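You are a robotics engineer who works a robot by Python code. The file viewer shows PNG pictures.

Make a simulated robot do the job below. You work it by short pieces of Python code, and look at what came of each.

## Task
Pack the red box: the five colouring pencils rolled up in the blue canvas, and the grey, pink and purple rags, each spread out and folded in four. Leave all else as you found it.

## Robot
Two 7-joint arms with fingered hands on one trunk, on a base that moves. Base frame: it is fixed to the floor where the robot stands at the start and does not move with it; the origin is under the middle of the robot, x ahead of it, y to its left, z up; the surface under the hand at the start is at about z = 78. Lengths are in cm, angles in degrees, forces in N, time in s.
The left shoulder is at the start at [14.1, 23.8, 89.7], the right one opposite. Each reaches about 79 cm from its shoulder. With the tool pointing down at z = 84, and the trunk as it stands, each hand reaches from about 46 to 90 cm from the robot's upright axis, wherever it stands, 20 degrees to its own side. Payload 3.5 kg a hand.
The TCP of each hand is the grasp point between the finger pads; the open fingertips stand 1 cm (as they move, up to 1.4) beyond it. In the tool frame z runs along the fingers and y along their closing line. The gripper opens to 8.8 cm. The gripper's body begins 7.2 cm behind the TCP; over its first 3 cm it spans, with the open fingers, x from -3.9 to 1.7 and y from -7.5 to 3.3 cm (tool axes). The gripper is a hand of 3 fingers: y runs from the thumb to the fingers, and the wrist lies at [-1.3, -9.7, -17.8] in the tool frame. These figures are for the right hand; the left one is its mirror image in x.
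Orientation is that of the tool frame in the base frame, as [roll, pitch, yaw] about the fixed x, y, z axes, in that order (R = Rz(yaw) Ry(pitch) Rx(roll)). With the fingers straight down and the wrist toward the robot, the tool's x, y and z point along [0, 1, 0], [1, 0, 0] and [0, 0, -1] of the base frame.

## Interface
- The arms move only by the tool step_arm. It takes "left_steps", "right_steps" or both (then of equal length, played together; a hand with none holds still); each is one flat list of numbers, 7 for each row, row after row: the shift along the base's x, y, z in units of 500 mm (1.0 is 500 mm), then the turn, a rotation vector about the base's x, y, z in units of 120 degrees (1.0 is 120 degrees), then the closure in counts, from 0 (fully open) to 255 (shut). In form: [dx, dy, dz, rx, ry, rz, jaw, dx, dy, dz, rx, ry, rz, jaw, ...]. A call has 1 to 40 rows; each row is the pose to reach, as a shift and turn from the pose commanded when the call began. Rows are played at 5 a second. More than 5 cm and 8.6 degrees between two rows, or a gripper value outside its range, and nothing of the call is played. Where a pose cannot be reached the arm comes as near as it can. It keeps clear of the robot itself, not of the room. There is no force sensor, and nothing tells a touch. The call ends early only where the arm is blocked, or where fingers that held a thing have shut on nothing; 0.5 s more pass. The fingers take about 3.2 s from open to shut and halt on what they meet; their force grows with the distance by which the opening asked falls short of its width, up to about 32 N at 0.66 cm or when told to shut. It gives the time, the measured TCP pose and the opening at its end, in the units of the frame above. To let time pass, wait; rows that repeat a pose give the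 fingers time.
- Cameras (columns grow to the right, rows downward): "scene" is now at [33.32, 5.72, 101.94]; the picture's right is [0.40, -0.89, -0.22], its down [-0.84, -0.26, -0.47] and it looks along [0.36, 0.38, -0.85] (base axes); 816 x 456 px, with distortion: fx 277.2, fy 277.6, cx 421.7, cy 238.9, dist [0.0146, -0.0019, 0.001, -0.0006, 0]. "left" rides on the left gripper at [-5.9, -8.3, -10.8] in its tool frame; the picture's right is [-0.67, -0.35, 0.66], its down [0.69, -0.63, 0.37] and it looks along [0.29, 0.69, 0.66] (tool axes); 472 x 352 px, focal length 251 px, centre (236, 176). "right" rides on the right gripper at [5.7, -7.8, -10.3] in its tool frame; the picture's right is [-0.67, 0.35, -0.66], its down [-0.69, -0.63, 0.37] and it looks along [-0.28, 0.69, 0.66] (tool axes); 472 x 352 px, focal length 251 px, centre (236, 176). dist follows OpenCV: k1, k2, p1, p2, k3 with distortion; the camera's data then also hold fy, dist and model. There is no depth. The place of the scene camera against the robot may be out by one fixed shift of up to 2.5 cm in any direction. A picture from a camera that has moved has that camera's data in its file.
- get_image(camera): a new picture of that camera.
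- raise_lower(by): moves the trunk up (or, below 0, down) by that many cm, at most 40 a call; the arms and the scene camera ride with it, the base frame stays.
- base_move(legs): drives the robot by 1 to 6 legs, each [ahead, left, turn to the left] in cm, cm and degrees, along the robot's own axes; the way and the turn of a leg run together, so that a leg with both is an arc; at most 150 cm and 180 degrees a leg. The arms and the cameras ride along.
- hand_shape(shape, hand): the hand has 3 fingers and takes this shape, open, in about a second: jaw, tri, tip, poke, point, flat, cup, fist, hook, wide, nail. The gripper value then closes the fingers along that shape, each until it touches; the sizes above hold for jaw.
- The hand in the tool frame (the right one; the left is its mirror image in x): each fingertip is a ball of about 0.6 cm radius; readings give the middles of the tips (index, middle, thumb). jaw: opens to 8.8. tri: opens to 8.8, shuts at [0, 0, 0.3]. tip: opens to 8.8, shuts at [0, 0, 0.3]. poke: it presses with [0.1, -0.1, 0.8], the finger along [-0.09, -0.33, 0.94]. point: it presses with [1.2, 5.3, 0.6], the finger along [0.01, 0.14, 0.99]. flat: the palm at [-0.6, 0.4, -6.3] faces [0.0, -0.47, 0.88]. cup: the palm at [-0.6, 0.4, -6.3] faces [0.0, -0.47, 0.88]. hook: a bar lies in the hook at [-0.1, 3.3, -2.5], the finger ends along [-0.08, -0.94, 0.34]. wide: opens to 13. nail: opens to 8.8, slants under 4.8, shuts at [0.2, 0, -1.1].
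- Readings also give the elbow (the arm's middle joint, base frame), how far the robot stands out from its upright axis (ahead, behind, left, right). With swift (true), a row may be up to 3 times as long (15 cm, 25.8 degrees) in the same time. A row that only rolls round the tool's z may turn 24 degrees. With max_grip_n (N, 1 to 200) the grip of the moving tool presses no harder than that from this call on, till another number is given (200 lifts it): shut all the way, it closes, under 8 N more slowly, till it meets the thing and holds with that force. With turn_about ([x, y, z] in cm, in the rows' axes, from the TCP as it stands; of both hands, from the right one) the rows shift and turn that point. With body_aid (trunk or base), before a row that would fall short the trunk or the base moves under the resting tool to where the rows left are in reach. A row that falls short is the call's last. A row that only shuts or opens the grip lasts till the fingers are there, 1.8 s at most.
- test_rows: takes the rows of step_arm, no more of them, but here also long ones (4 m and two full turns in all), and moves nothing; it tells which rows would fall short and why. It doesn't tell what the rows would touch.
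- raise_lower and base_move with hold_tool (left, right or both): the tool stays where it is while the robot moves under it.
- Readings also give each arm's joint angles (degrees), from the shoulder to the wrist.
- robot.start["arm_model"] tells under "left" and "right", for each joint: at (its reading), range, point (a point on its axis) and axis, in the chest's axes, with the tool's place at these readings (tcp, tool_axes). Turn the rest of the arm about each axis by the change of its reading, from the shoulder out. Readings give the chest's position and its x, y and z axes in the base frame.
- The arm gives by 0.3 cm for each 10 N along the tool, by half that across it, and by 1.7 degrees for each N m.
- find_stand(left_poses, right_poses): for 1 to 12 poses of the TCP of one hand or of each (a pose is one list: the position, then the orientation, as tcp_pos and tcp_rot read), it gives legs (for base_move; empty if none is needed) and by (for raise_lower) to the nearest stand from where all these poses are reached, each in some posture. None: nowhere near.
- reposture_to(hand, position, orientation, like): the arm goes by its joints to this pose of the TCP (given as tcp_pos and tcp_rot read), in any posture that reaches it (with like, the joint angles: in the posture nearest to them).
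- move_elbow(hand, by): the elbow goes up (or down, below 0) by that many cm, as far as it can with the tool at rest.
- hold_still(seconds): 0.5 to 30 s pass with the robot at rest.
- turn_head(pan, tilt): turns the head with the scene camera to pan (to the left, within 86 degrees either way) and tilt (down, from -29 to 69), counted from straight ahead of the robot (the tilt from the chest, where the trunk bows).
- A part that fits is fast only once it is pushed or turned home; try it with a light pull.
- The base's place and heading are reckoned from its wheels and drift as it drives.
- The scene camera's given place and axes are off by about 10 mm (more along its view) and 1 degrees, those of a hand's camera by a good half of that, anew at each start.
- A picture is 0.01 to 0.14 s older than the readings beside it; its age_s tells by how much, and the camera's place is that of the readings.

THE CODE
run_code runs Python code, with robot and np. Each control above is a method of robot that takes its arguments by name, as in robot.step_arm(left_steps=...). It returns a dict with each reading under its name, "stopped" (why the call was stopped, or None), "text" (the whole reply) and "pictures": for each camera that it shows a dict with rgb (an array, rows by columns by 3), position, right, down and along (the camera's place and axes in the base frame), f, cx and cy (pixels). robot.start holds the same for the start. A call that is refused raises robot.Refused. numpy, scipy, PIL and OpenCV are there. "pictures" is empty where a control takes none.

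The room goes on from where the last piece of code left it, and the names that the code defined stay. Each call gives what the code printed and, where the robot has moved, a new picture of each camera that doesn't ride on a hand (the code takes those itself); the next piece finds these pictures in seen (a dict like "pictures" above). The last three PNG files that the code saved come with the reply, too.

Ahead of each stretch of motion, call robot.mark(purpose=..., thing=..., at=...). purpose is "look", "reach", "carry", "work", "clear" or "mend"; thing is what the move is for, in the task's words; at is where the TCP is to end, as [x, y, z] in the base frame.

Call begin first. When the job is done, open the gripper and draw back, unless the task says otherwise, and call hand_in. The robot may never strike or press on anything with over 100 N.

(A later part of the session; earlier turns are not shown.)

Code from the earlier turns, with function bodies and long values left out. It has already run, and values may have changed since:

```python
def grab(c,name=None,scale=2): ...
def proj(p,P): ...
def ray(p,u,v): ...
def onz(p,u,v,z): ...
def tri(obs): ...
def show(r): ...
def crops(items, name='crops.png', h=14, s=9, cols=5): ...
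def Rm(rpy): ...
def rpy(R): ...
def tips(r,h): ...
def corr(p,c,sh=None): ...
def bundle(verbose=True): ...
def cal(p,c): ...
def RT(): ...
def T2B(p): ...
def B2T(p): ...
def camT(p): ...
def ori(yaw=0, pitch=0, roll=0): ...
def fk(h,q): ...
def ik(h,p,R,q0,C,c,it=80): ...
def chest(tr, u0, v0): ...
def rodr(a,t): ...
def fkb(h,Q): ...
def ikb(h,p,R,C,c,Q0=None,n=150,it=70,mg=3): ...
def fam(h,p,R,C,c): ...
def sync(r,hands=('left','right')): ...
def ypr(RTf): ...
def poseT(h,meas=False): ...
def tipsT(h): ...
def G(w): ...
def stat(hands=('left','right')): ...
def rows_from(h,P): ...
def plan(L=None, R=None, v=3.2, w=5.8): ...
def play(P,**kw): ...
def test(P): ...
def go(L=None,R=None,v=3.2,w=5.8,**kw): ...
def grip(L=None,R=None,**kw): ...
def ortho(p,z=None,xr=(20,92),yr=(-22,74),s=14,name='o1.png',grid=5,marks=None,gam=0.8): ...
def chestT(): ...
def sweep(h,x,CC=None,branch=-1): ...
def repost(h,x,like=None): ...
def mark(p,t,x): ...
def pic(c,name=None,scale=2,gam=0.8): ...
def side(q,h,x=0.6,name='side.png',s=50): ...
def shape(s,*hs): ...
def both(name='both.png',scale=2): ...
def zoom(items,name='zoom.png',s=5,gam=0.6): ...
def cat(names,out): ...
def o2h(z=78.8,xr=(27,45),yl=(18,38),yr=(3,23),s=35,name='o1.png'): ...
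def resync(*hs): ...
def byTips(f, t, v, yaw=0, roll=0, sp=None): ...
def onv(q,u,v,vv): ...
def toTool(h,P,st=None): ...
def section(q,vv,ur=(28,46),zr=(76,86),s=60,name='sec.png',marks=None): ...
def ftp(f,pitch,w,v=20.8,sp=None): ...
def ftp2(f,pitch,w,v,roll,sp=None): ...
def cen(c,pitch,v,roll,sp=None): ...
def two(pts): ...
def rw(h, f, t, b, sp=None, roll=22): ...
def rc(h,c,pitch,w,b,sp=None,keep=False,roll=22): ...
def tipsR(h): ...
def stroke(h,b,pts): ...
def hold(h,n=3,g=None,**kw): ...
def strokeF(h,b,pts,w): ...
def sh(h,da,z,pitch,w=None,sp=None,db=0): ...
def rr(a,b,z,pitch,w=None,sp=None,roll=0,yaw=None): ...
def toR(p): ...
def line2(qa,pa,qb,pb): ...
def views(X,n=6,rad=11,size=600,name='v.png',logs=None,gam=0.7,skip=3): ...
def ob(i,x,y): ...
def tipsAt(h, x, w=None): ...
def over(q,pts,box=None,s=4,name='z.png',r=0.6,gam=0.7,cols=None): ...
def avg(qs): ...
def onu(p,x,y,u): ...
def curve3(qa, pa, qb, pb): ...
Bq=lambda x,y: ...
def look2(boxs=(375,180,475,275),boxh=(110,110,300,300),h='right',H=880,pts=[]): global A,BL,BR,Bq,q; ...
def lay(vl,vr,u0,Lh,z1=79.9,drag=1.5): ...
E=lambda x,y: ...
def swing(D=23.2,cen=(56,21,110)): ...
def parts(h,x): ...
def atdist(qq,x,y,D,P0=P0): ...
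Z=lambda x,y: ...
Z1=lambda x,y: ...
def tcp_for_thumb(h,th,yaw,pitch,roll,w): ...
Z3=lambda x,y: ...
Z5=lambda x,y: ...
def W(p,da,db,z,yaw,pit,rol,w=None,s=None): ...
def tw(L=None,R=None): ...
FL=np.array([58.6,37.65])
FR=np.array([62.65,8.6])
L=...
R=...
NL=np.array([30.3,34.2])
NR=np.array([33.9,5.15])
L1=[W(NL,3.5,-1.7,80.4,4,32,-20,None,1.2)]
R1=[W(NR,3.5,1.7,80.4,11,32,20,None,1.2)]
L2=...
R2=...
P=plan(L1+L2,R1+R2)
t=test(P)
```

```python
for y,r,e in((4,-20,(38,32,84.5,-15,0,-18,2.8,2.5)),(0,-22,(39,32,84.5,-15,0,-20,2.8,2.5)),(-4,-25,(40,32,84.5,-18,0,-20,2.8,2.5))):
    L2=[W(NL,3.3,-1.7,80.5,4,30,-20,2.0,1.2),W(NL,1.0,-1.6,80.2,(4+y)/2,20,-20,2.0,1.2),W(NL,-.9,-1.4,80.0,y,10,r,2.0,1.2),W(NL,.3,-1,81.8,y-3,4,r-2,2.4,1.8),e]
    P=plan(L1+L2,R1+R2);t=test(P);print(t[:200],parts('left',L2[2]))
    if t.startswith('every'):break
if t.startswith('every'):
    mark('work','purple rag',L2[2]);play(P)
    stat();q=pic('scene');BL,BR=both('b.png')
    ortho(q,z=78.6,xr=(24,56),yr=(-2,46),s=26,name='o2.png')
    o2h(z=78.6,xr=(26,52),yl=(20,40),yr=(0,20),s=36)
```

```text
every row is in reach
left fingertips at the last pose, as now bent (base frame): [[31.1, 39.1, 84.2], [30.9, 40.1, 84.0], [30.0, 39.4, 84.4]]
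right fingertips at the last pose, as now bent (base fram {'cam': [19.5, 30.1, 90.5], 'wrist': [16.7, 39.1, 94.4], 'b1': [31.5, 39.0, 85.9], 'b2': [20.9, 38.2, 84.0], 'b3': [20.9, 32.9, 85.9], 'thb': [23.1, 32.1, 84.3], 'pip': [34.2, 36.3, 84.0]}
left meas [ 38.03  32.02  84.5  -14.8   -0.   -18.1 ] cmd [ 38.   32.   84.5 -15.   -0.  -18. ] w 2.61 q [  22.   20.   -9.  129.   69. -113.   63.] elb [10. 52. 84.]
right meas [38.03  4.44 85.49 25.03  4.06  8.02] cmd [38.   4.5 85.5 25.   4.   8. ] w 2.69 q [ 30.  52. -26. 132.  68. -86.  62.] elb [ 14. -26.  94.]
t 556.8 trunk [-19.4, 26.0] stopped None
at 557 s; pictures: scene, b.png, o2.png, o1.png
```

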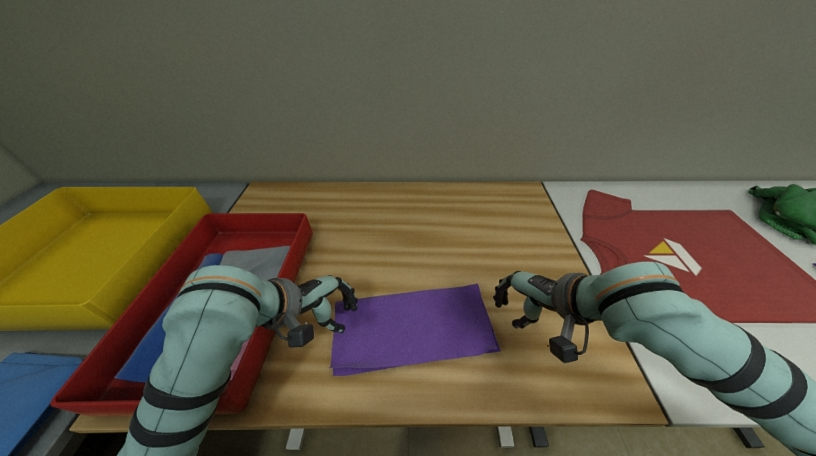

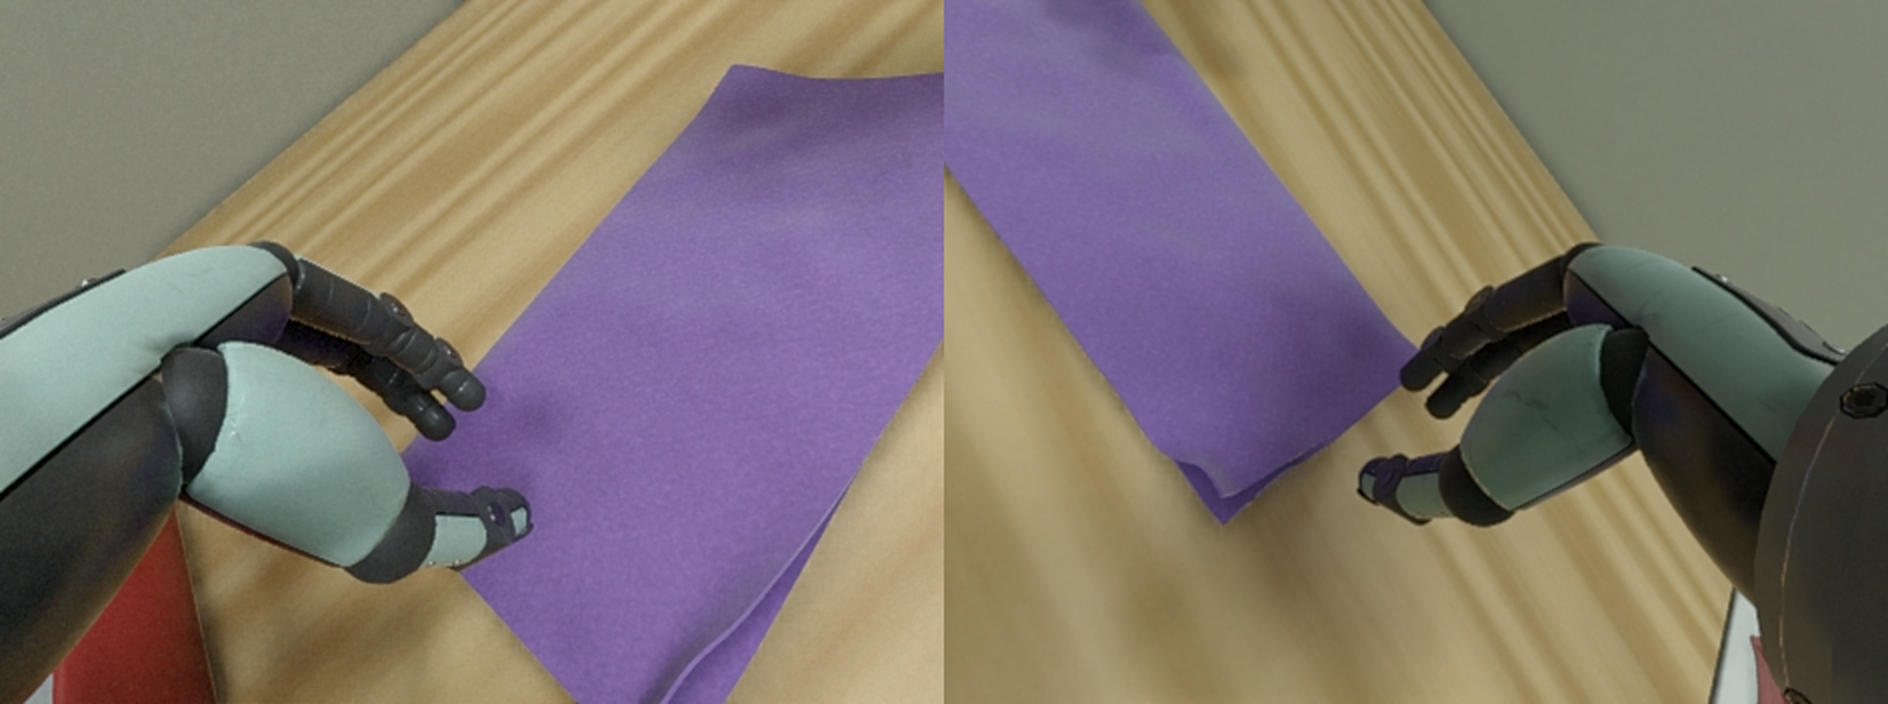

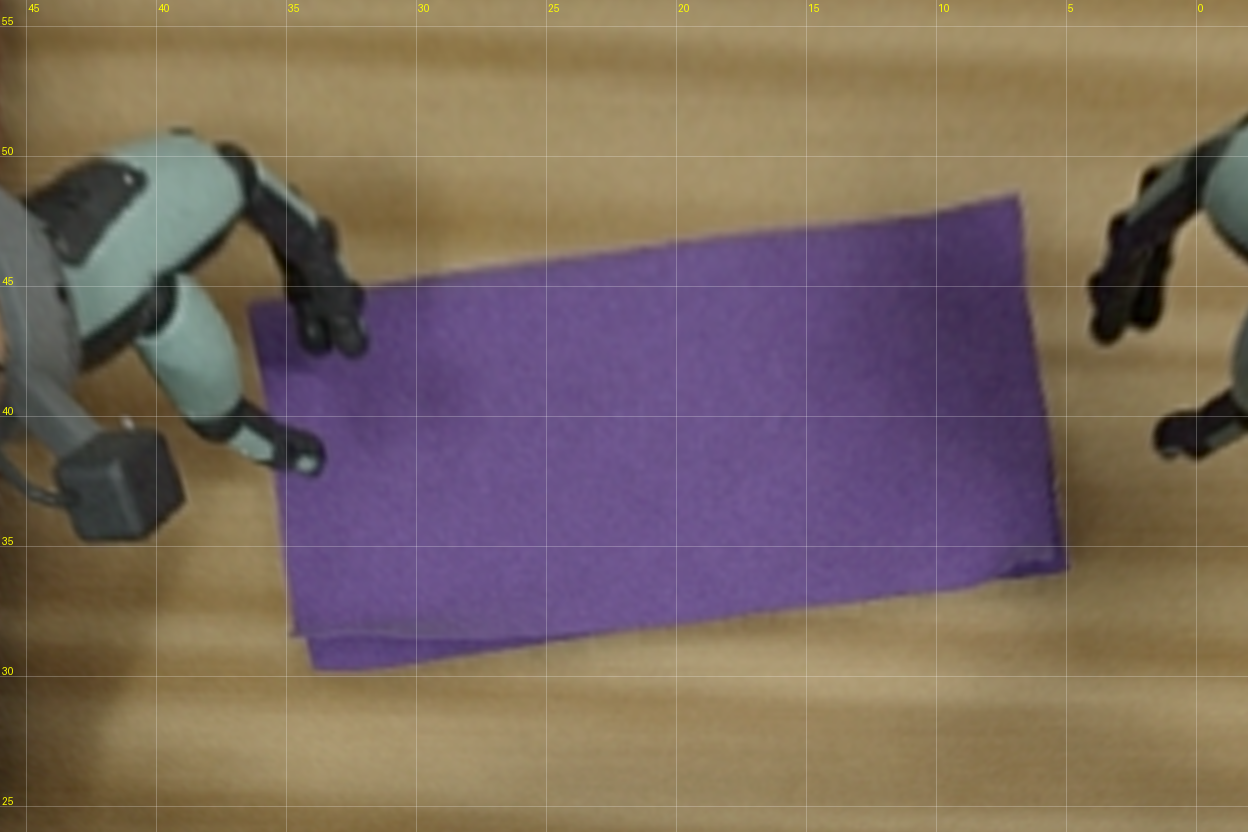

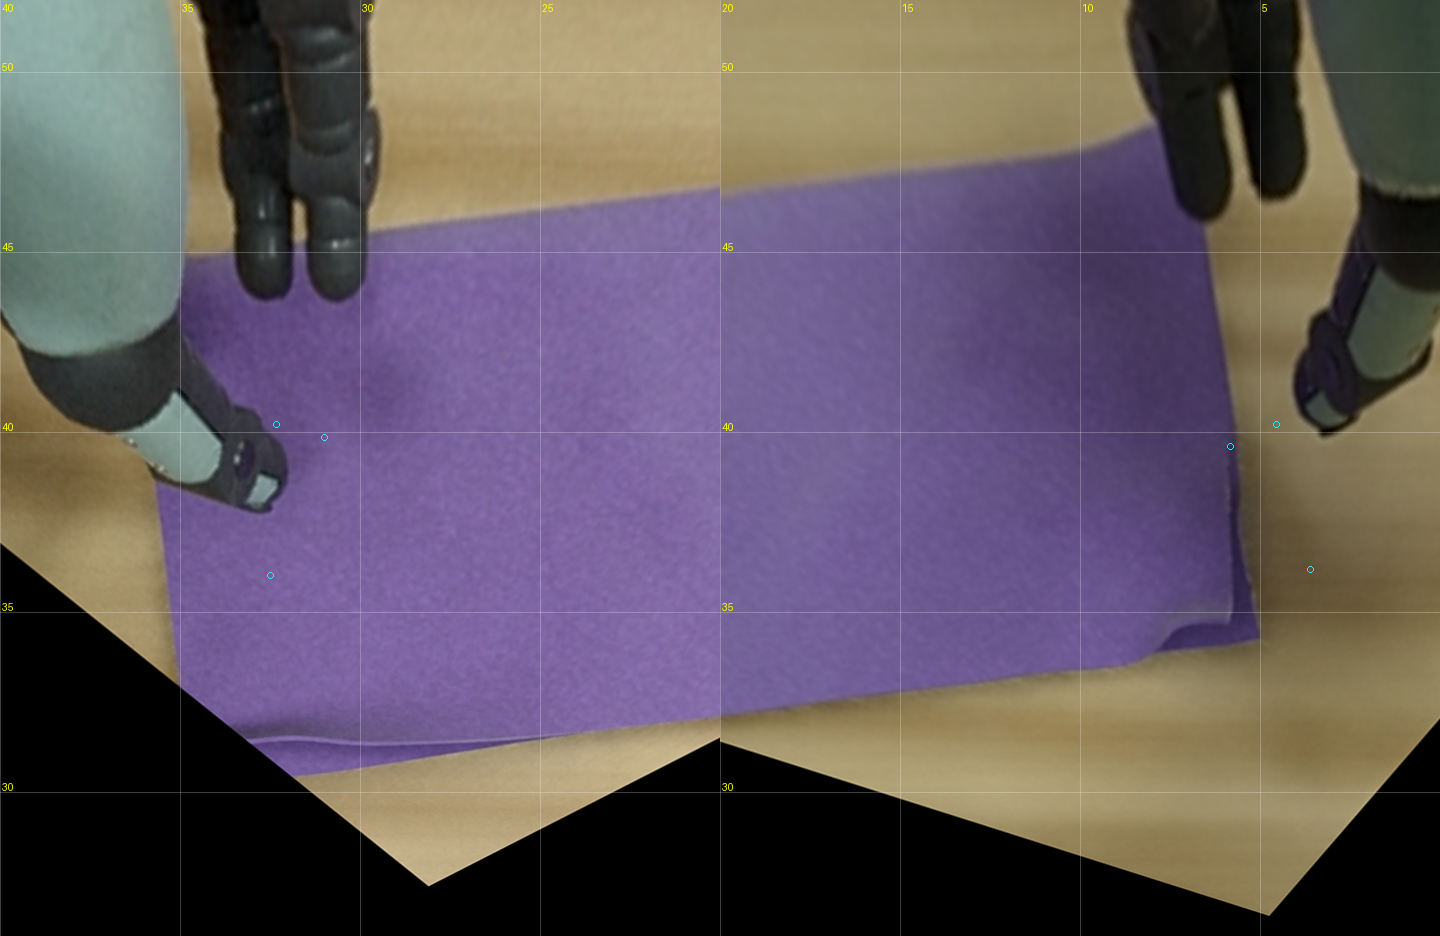

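```python
NR=np.array([34.2,5.05])
L=[(37.5,20,85.5,-50,0,-8,2.8),W(NR,2.1,1.4,81.8,-82.4,-1.3,0,2.8,2.4)]
R=[(44,5,86,62,3,4,2.8),W(NR,12.1,1.3,81.8,97.6,3,0,2.8,2.4)]
P=plan(L,R,w=6.5);t=test(P);print(t[:200]);print(parts('left',L[-1]),parts('right',R[-1]))
if t.startswith('every'):
    mark('reach','purple rag',L[-1]);play(P)
    stat();q=pic('scene');BL,BR=both('b.png')
    o2h(z=78.4,xr=(30,52),yl=(0,16),yr=(0,16),s=42)
    print(tipsT('left'),tipsT('right'))
```

```text
every row is in reach
left fingertips at the last pose, as now bent (base frame): [[34.0, 12.1, 81.4], [35.4, 12.7, 81.5], [33.2, 16.1, 81.5]]
right fingertips at the last pose, as now bent (base fram
{'cam': [29.2, 13.9, 92.8], 'wrist': [36.2, 16.1, 99.8], 'b1': [40.4, 3.8, 88.9], 'b2': [39.0, 14.5, 89.2], 'b3': [33.4, 13.8, 89.2], 'thb': [33.4, 12.0, 86.9], 'pip': [38.8, 1.4, 85.7]} {'cam': [41.5, -1.1, 91.7], 'wrist': [48.7, -2.4, 99.1], 'b1': [49.5, 11.3, 89.2], 'b2': [50.9, 0.7, 88.6], 'b3': [45.4, -0.1, 88.6], 'thb': [44.8, 1.8, 86.5], 'pip': [47.3, 13.4, 86.1]}
left meas [ 36.03   6.74  81.75 -82.3   -1.3    0.2 ] cmd [ 36.1    6.72  81.8  -82.4   -1.3   -0.  ] w 2.65 q [ 60.  12. -51.  93.  78. -86.  17.] elb [26. 42. 93.]
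right meas [46.04  7.89 81.89 97.29  3.4   0.1 ] cmd [46.02  7.94 81.8  97.6   3.    0.  ] w 2.69 q [ 54.  38. -33.  84. 118. -96. -31.] elb [ 24. -18.  96.]
t 560.3 trunk [-19.4, 26.0] stopped None
[[35.86  4.68 81.31]
 [37.31  4.86 81.37]
 [35.79  8.8  81.46]] [[45.24  9.82 81.69]
 [46.66  9.99 81.71]
 [46.28  5.86 81.62]]
at 560 s; pictures: scene, b.png, o1.png
```

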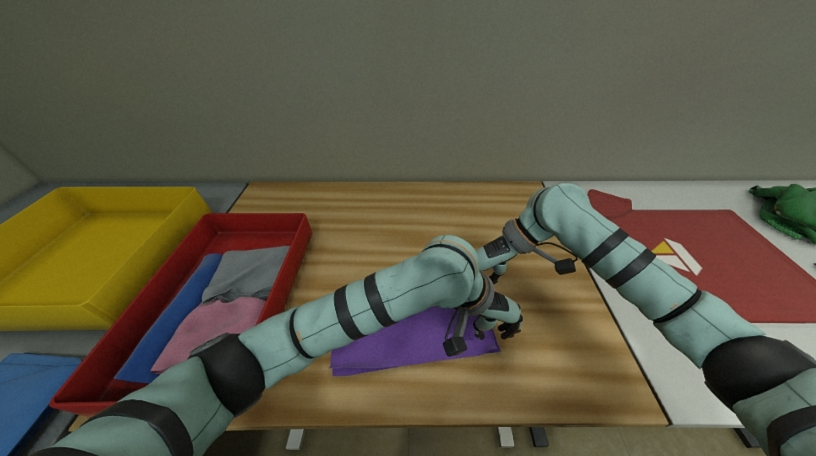

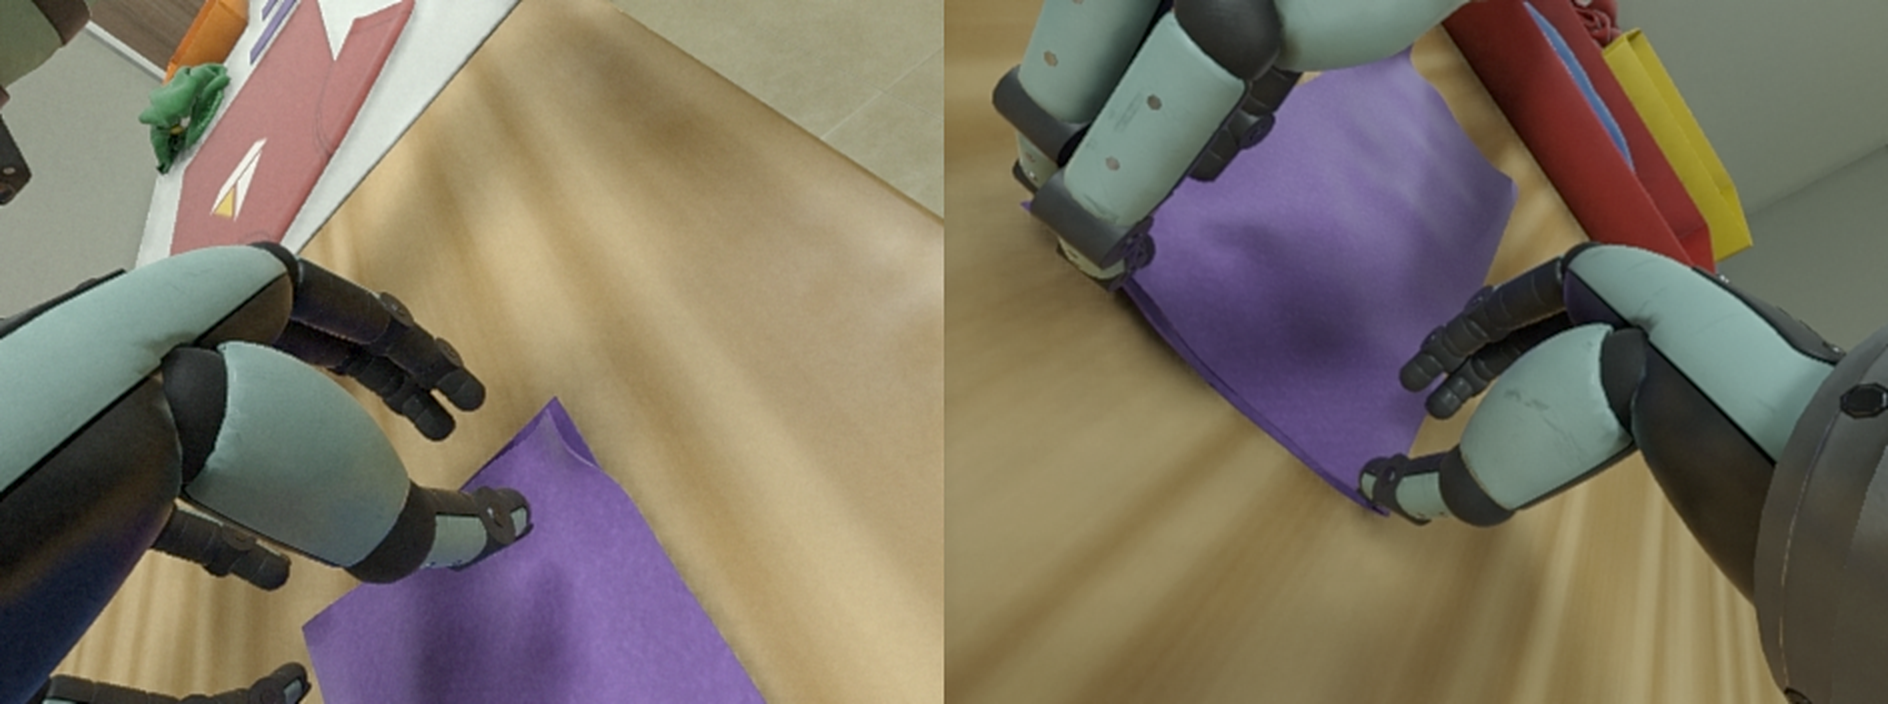

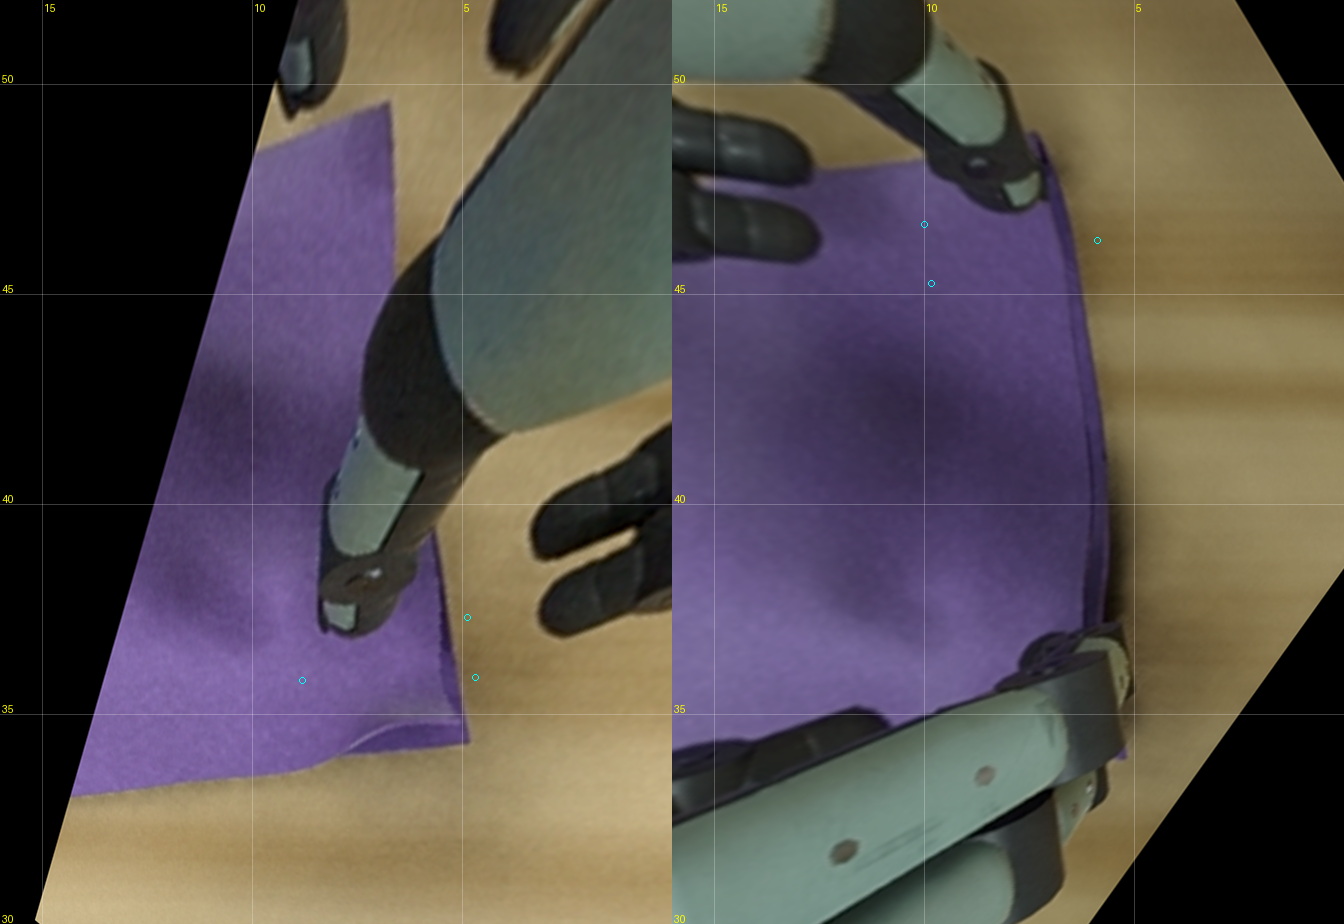

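```python
mark('reach','purple rag',W(NR,2.0,1.1,78.62,0,0,0))
go([W(NR,2.0,1.1,79.6,-82.4,-1.3,0,2.8,1.5),W(NR,2.0,1.1,78.62,-82.4,-1.3,0,2.8,.7)],[W(NR,12.2,1.15,79.6,97.6,3,0,2.8,1.5),W(NR,12.2,1.15,78.55,97.6,3,0,2.8,.7)])
print(tipsT('left'),tipsT('right'))
BL,BR=both('b0.png')
mark('work','purple rag',W(NR,2.0,1.75,78.62,0,0,0))
go([W(NR,2.0,1.75,78.62,-82.4,0,0,1.5)],[W(NR,12.2,1.8,78.5,97.6,4,0,1.5)],max_grip_n=20)
print(tipsT('left'),tipsT('right'))
grip(L=0,R=0,max_grip_n=20)
stat()
mark('work','purple rag',W(NR,2,4,82.5,0,0,0))
go([W(NR,2.0,2.2,80,-82.4,1,0,None,1.0),W(NR,2.0,4,82.5,-82.4,3,0,None,1.6)],[W(NR,12.2,2.2,80,97.6,2,0,None,1.0),W(NR,12.2,4,82.5,97.6,-2,0,None,1.6)])
stat();BL,BR=both('b.png')
```

```text
[[35.76  4.38 78.66]
 [37.21  4.55 78.72]
 [35.78  8.43 79.02]] [[45.35  9.65 78.87]
 [46.77  9.82 78.89]
 [46.49  5.81 78.72]]
[[35.64  6.07 78.72]
 [36.99  6.11 78.8 ]
 [35.75  7.26 79.1 ]] [[45.57  8.97 78.68]
 [46.86  9.26 78.8 ]
 [45.96  7.89 78.86]]
left meas [ 35.89   7.06  78.93 -82.3    0.1    0.2 ] cmd [ 35.95   7.05  78.62 -82.4   -0.     0.  ] w 0.86 q [ 59.  14. -55.  92.  76. -78.  13.] elb [26. 44. 92.]
right meas [45.94  8.37 78.9  97.68  4.4   0.2 ] cmd [46.05  8.45 78.5  97.6   4.    0.  ] w 0.9 q [ 52.  36. -33.  79. 116. -94. -36.] elb [ 24. -17.  94.]
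t 563.2 trunk [-19.4, 26.0] stopped None
left meas [ 35.63   9.39  82.53 -82.31   3.2    0.1 ] cmd [ 35.65   9.28  82.5  -82.4    3.    -0.  ] w 0.16 q [ 58.  19. -52. 101.  79. -80.  16.] elb [26. 46. 93.]
right meas [45.76 10.58 82.6  97.6  -1.8  -0.1 ] cmd [45.76 10.63 82.5  97.6  -2.    0.  ] w 0.23 q [ 58.  37. -38.  85. 114. -96. -24.] elb [ 26. -16.  97.]
t 564.8 trunk [-19.4, 26.0] stopped None
at 565 s; pictures: scene, b0.png, b.png
```

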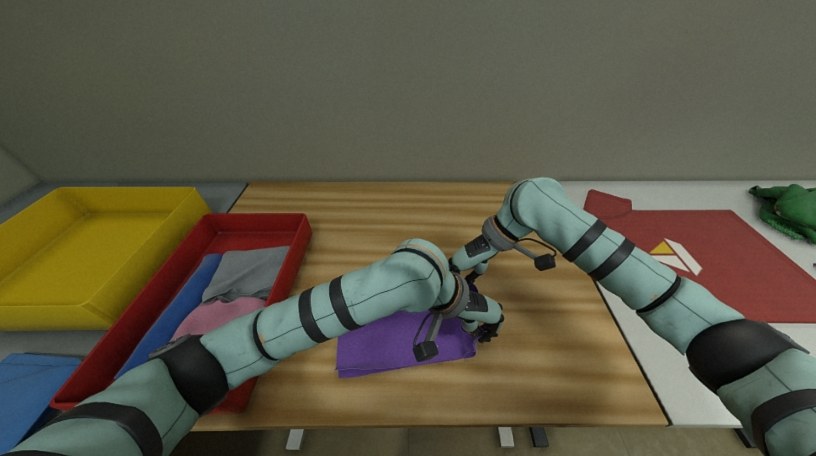

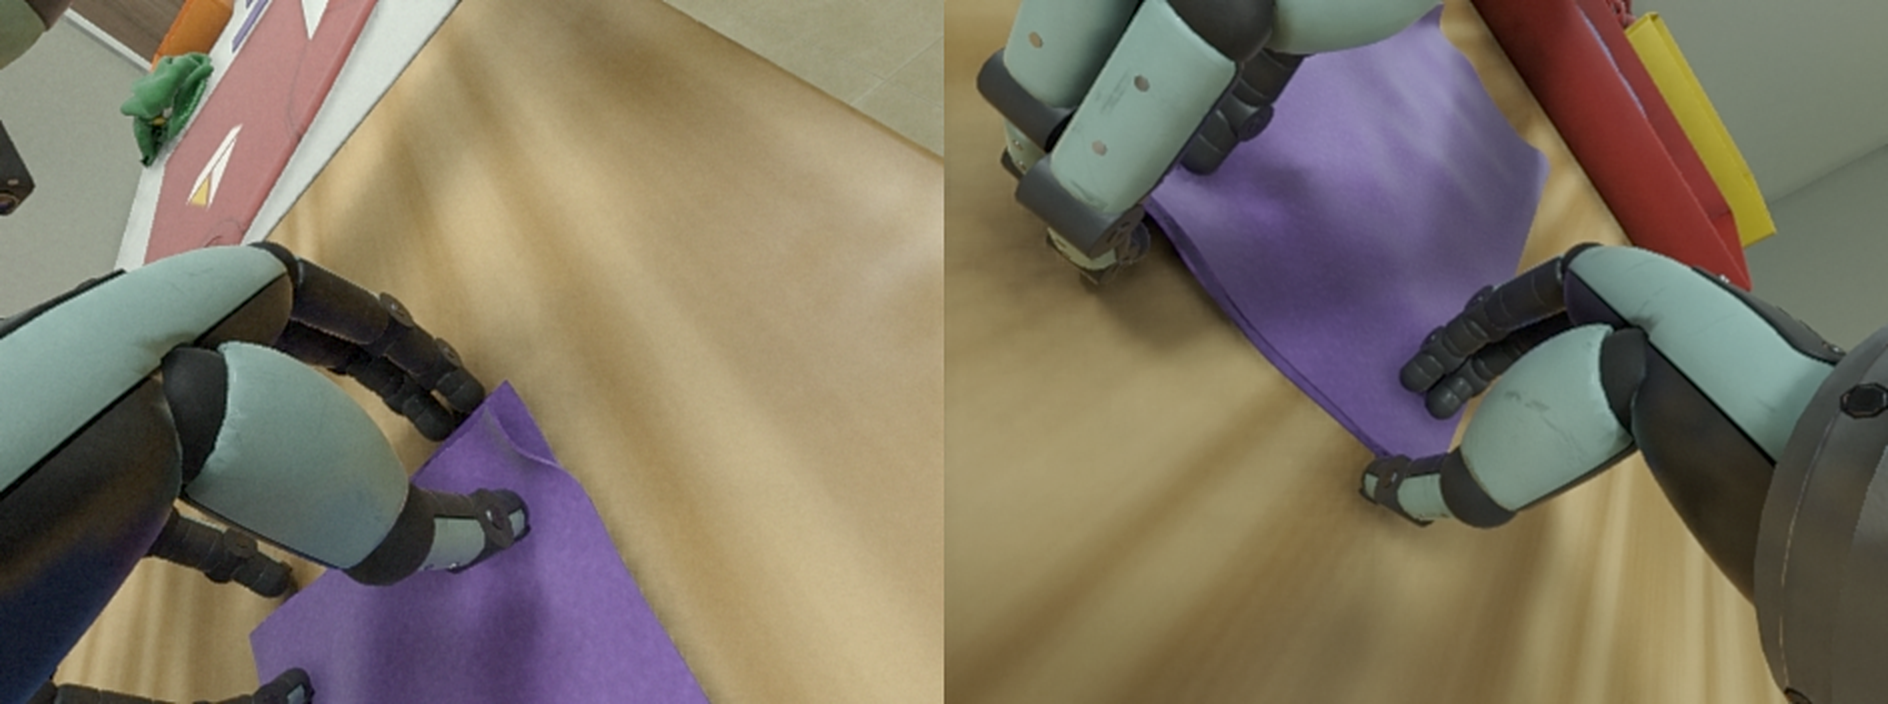

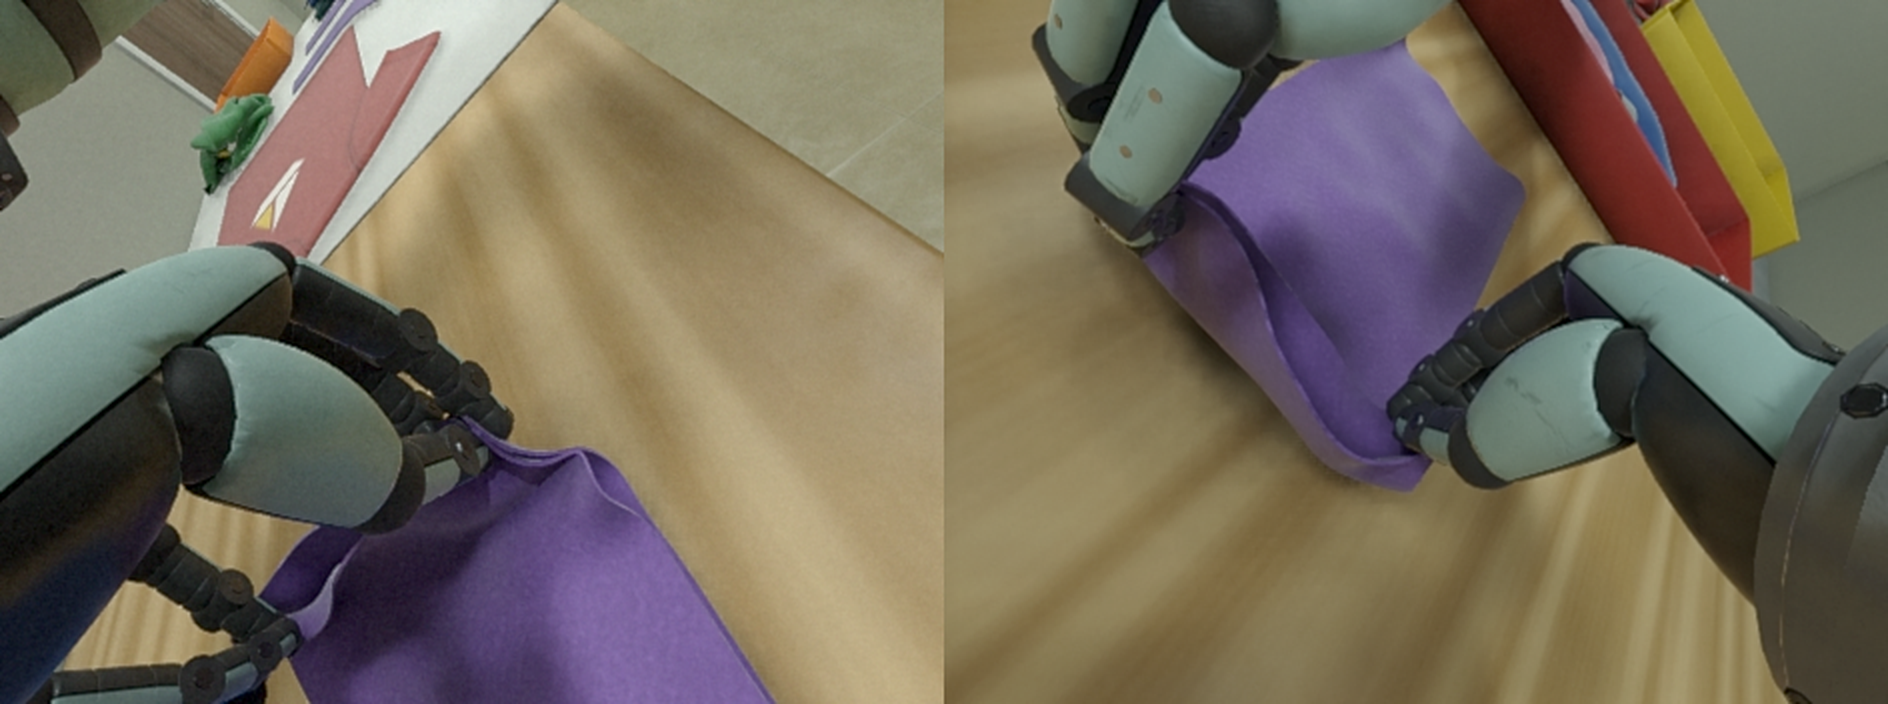

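```python
print(onz(q,333,375,78.3) if False else '')
q=pic('scene')
print('NL',onz(q,338.7,377.3,78.3))
L=[W(NR,1.9,9,86.6,-82.4,9,0,None,2.4),W(NR,1.8,14.5,88,-82.4,14,0,None,2.4),W(NR,1.7,20,86,-82.4,18,0,None,2.2),W(NR,1.7,23,83.6,-82.4,19,0,None,1.8)]
R=[W(NR,12.2,9,86.8,97.6,-9,0,None,2.4),W(NR,12.1,14.5,88.3,97.6,-15,0,None,2.4),W(NR,12.0,20.3,86.4,97.6,-20,0,None,2.2),W(NR,12.0,23.3,84,97.6,-22,0,None,1.8)]
P=plan(L,R);t=test(P);print(t[:200])
if t.startswith('every'):
    mark('work','purple rag',L[-1]);play(P)
    stat();q=pic('scene');BL,BR=both('b.png')
    ortho(q,z=78.6,xr=(24,56),yr=(10,42),s=30,name='o2.png')
    o2h(z=78.5,xr=(26,52),yl=(16,40),yr=(16,40),s=34)
```

```text
NL [30.15 33.01 78.3 ]
every row is in reach
left fingertips at the last pose, as now bent (base frame): [[25.5, 33.8, 83.5], [27.3, 34.0, 83.5], [26.3, 34.4, 83.6]]
right fingertips at the last pose, as now bent (base fram
left meas [ 32.79  28.16  83.6  -82.33  19.     0.11] cmd [ 32.84  28.07  83.6  -82.4   19.    -0.  ] w 0.0 q [ 28.  48. -28. 123. 100. -67. -17.] elb [13. 64. 92.]
right meas [ 43.02  29.72  84.07  97.74 -22.     0.11] cmd [ 43.01  29.73  84.    97.6  -22.     0.  ] w 0.12 q [  82.    8.  -57.   65.  102. -101.    0.] elb [ 31.   2. 102.]
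t 568.4 trunk [-19.4, 26.0] stopped None
at 568 s; pictures: scene, b.png, o2.png, o1.png
```

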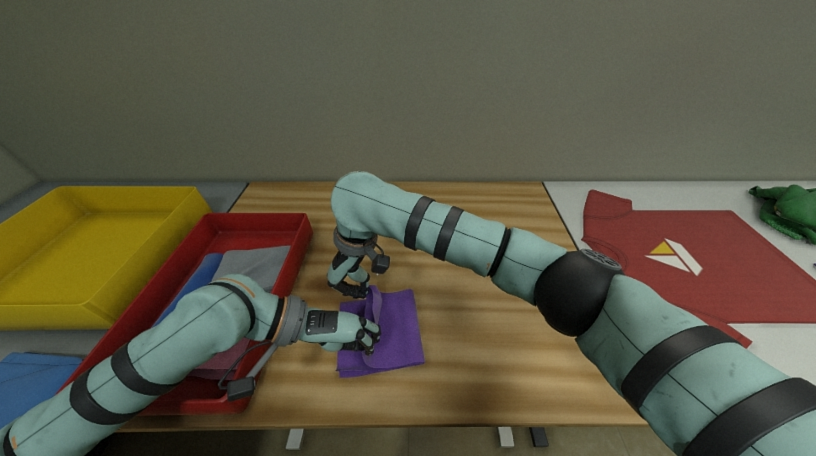

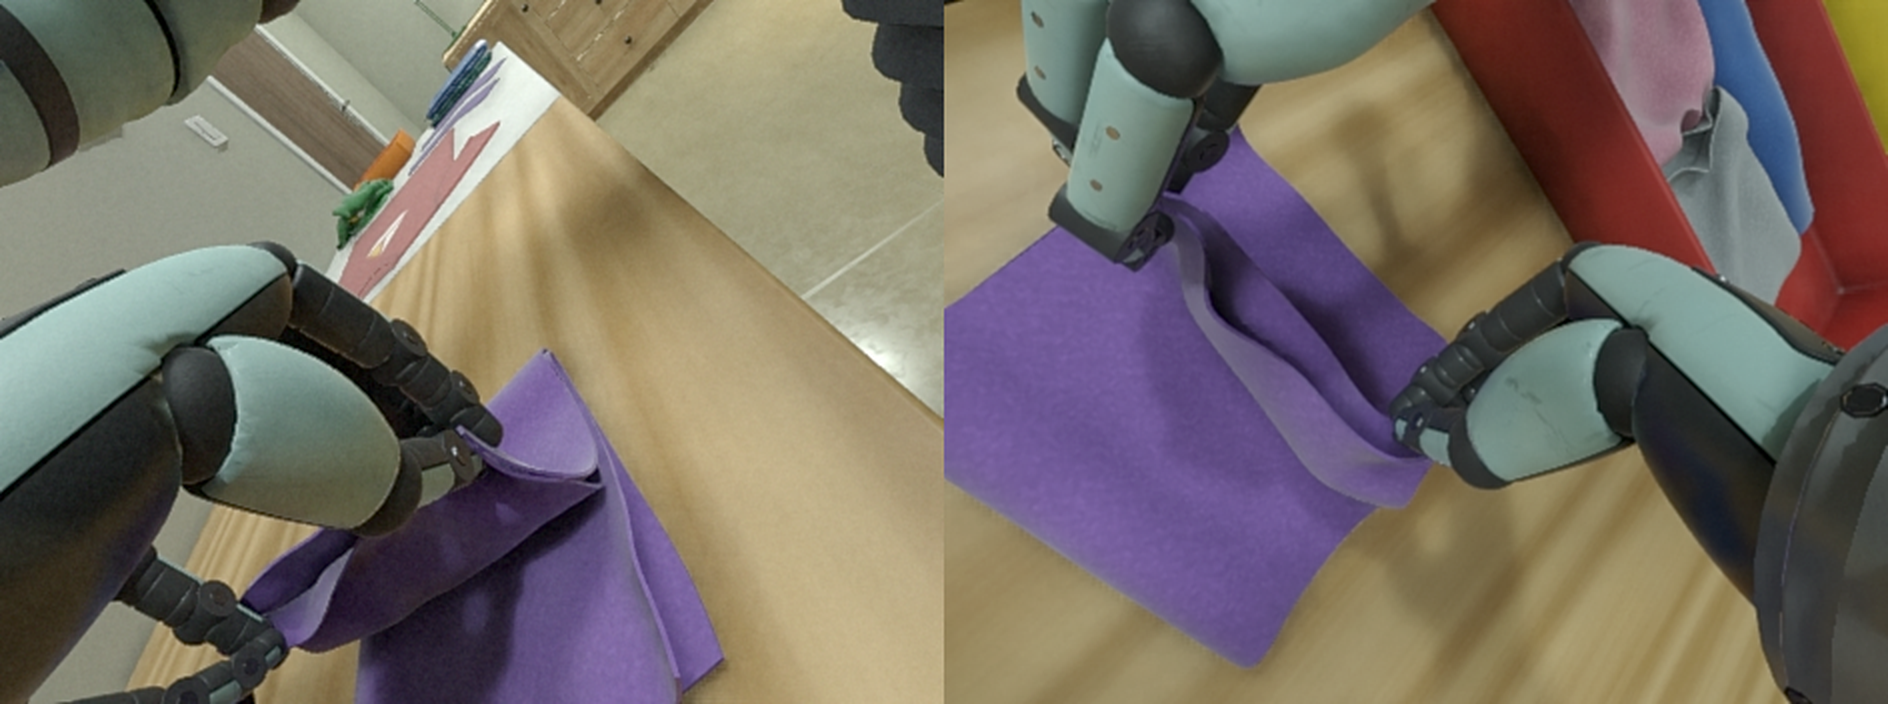

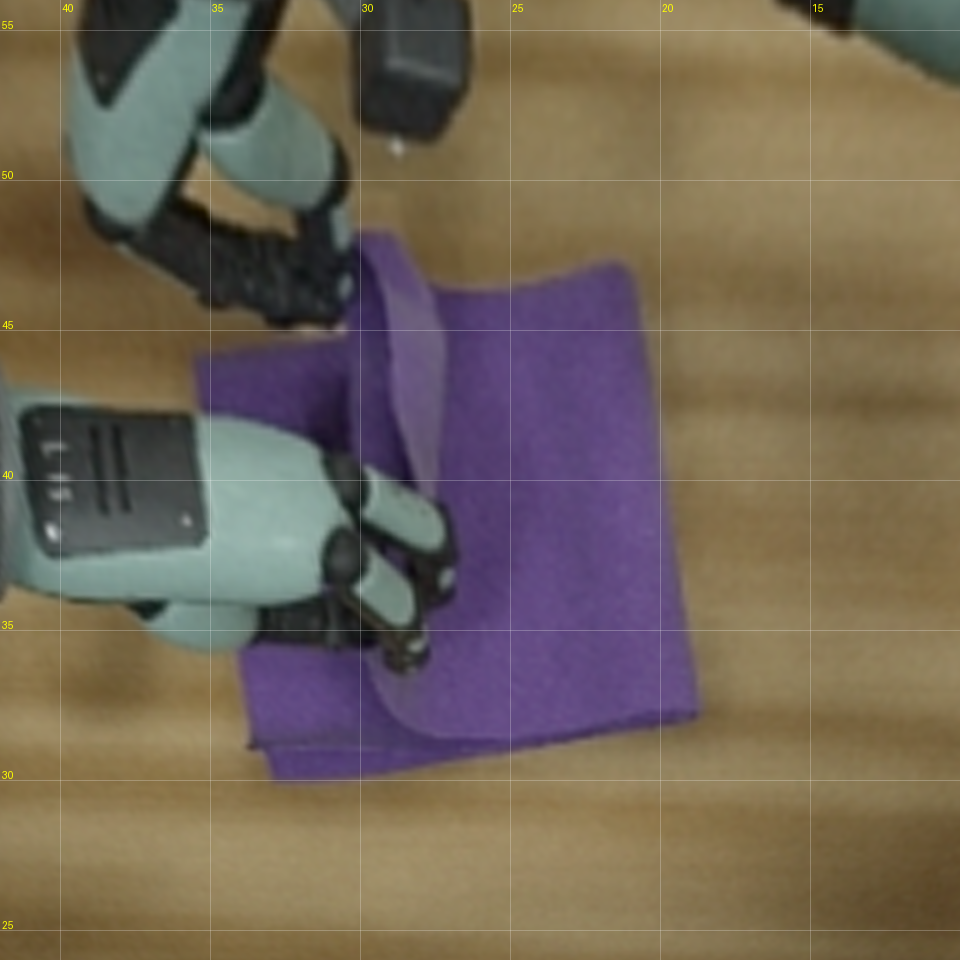

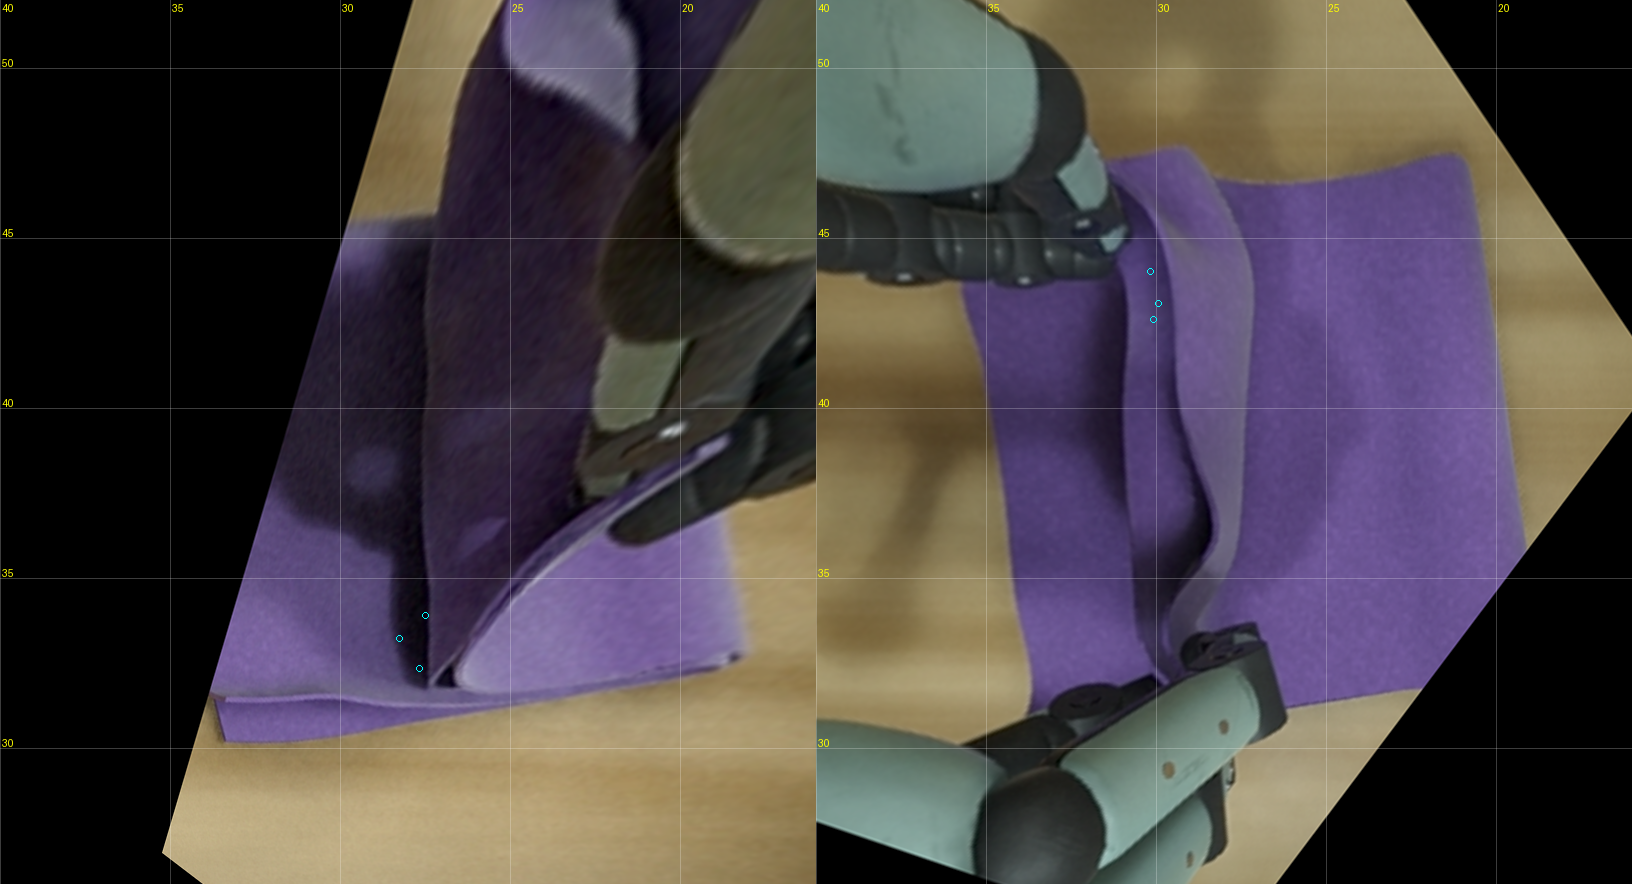

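```python
L=[W(NR,1.6,24.6,81.1,-82.4,19,0,None,1.2)]
R=[W(NR,11.9,25.3,81.1,97.6,-22,0,None,1.2)]
P=plan(L,R);t=test(P);print(t[:200])
if t.startswith('every'):
    mark('work','purple rag',L[-1]);play(P)
    stat();q=pic('scene');BL,BR=both('b.png')
    ortho(q,z=79,xr=(24,56),yr=(10,42),s=30,name='o2.png')
    o2h(z=79,xr=(26,52),yl=(16,40),yr=(16,40),s=34)
```

```text
every row is in reach
left fingertips at the last pose, as now bent (base frame): [[25.2, 35.3, 81.0], [26.7, 35.5, 80.9], [25.9, 36.0, 81.1]]
right fingertips at the last pose, as now bent (base fram
left meas [ 32.52  29.7   81.13 -82.33  19.     0.11] cmd [ 32.53  29.65  81.1  -82.4   19.    -0.  ] w 0.0 q [ 24.  48. -28. 120. 102. -66. -24.] elb [11. 64. 91.]
right meas [ 42.66  31.69  81.14  97.68 -22.     0.22] cmd [ 42.65  31.7   81.1   97.6  -22.     0.  ] w 0.12 q [ 81.   3. -58.  58.  98. -96.  -4.] elb [ 30.   4. 101.]
t 569.5 trunk [-19.4, 26.0] stopped None
at 569 s; pictures: scene, b.png, o2.png, o1.png
```

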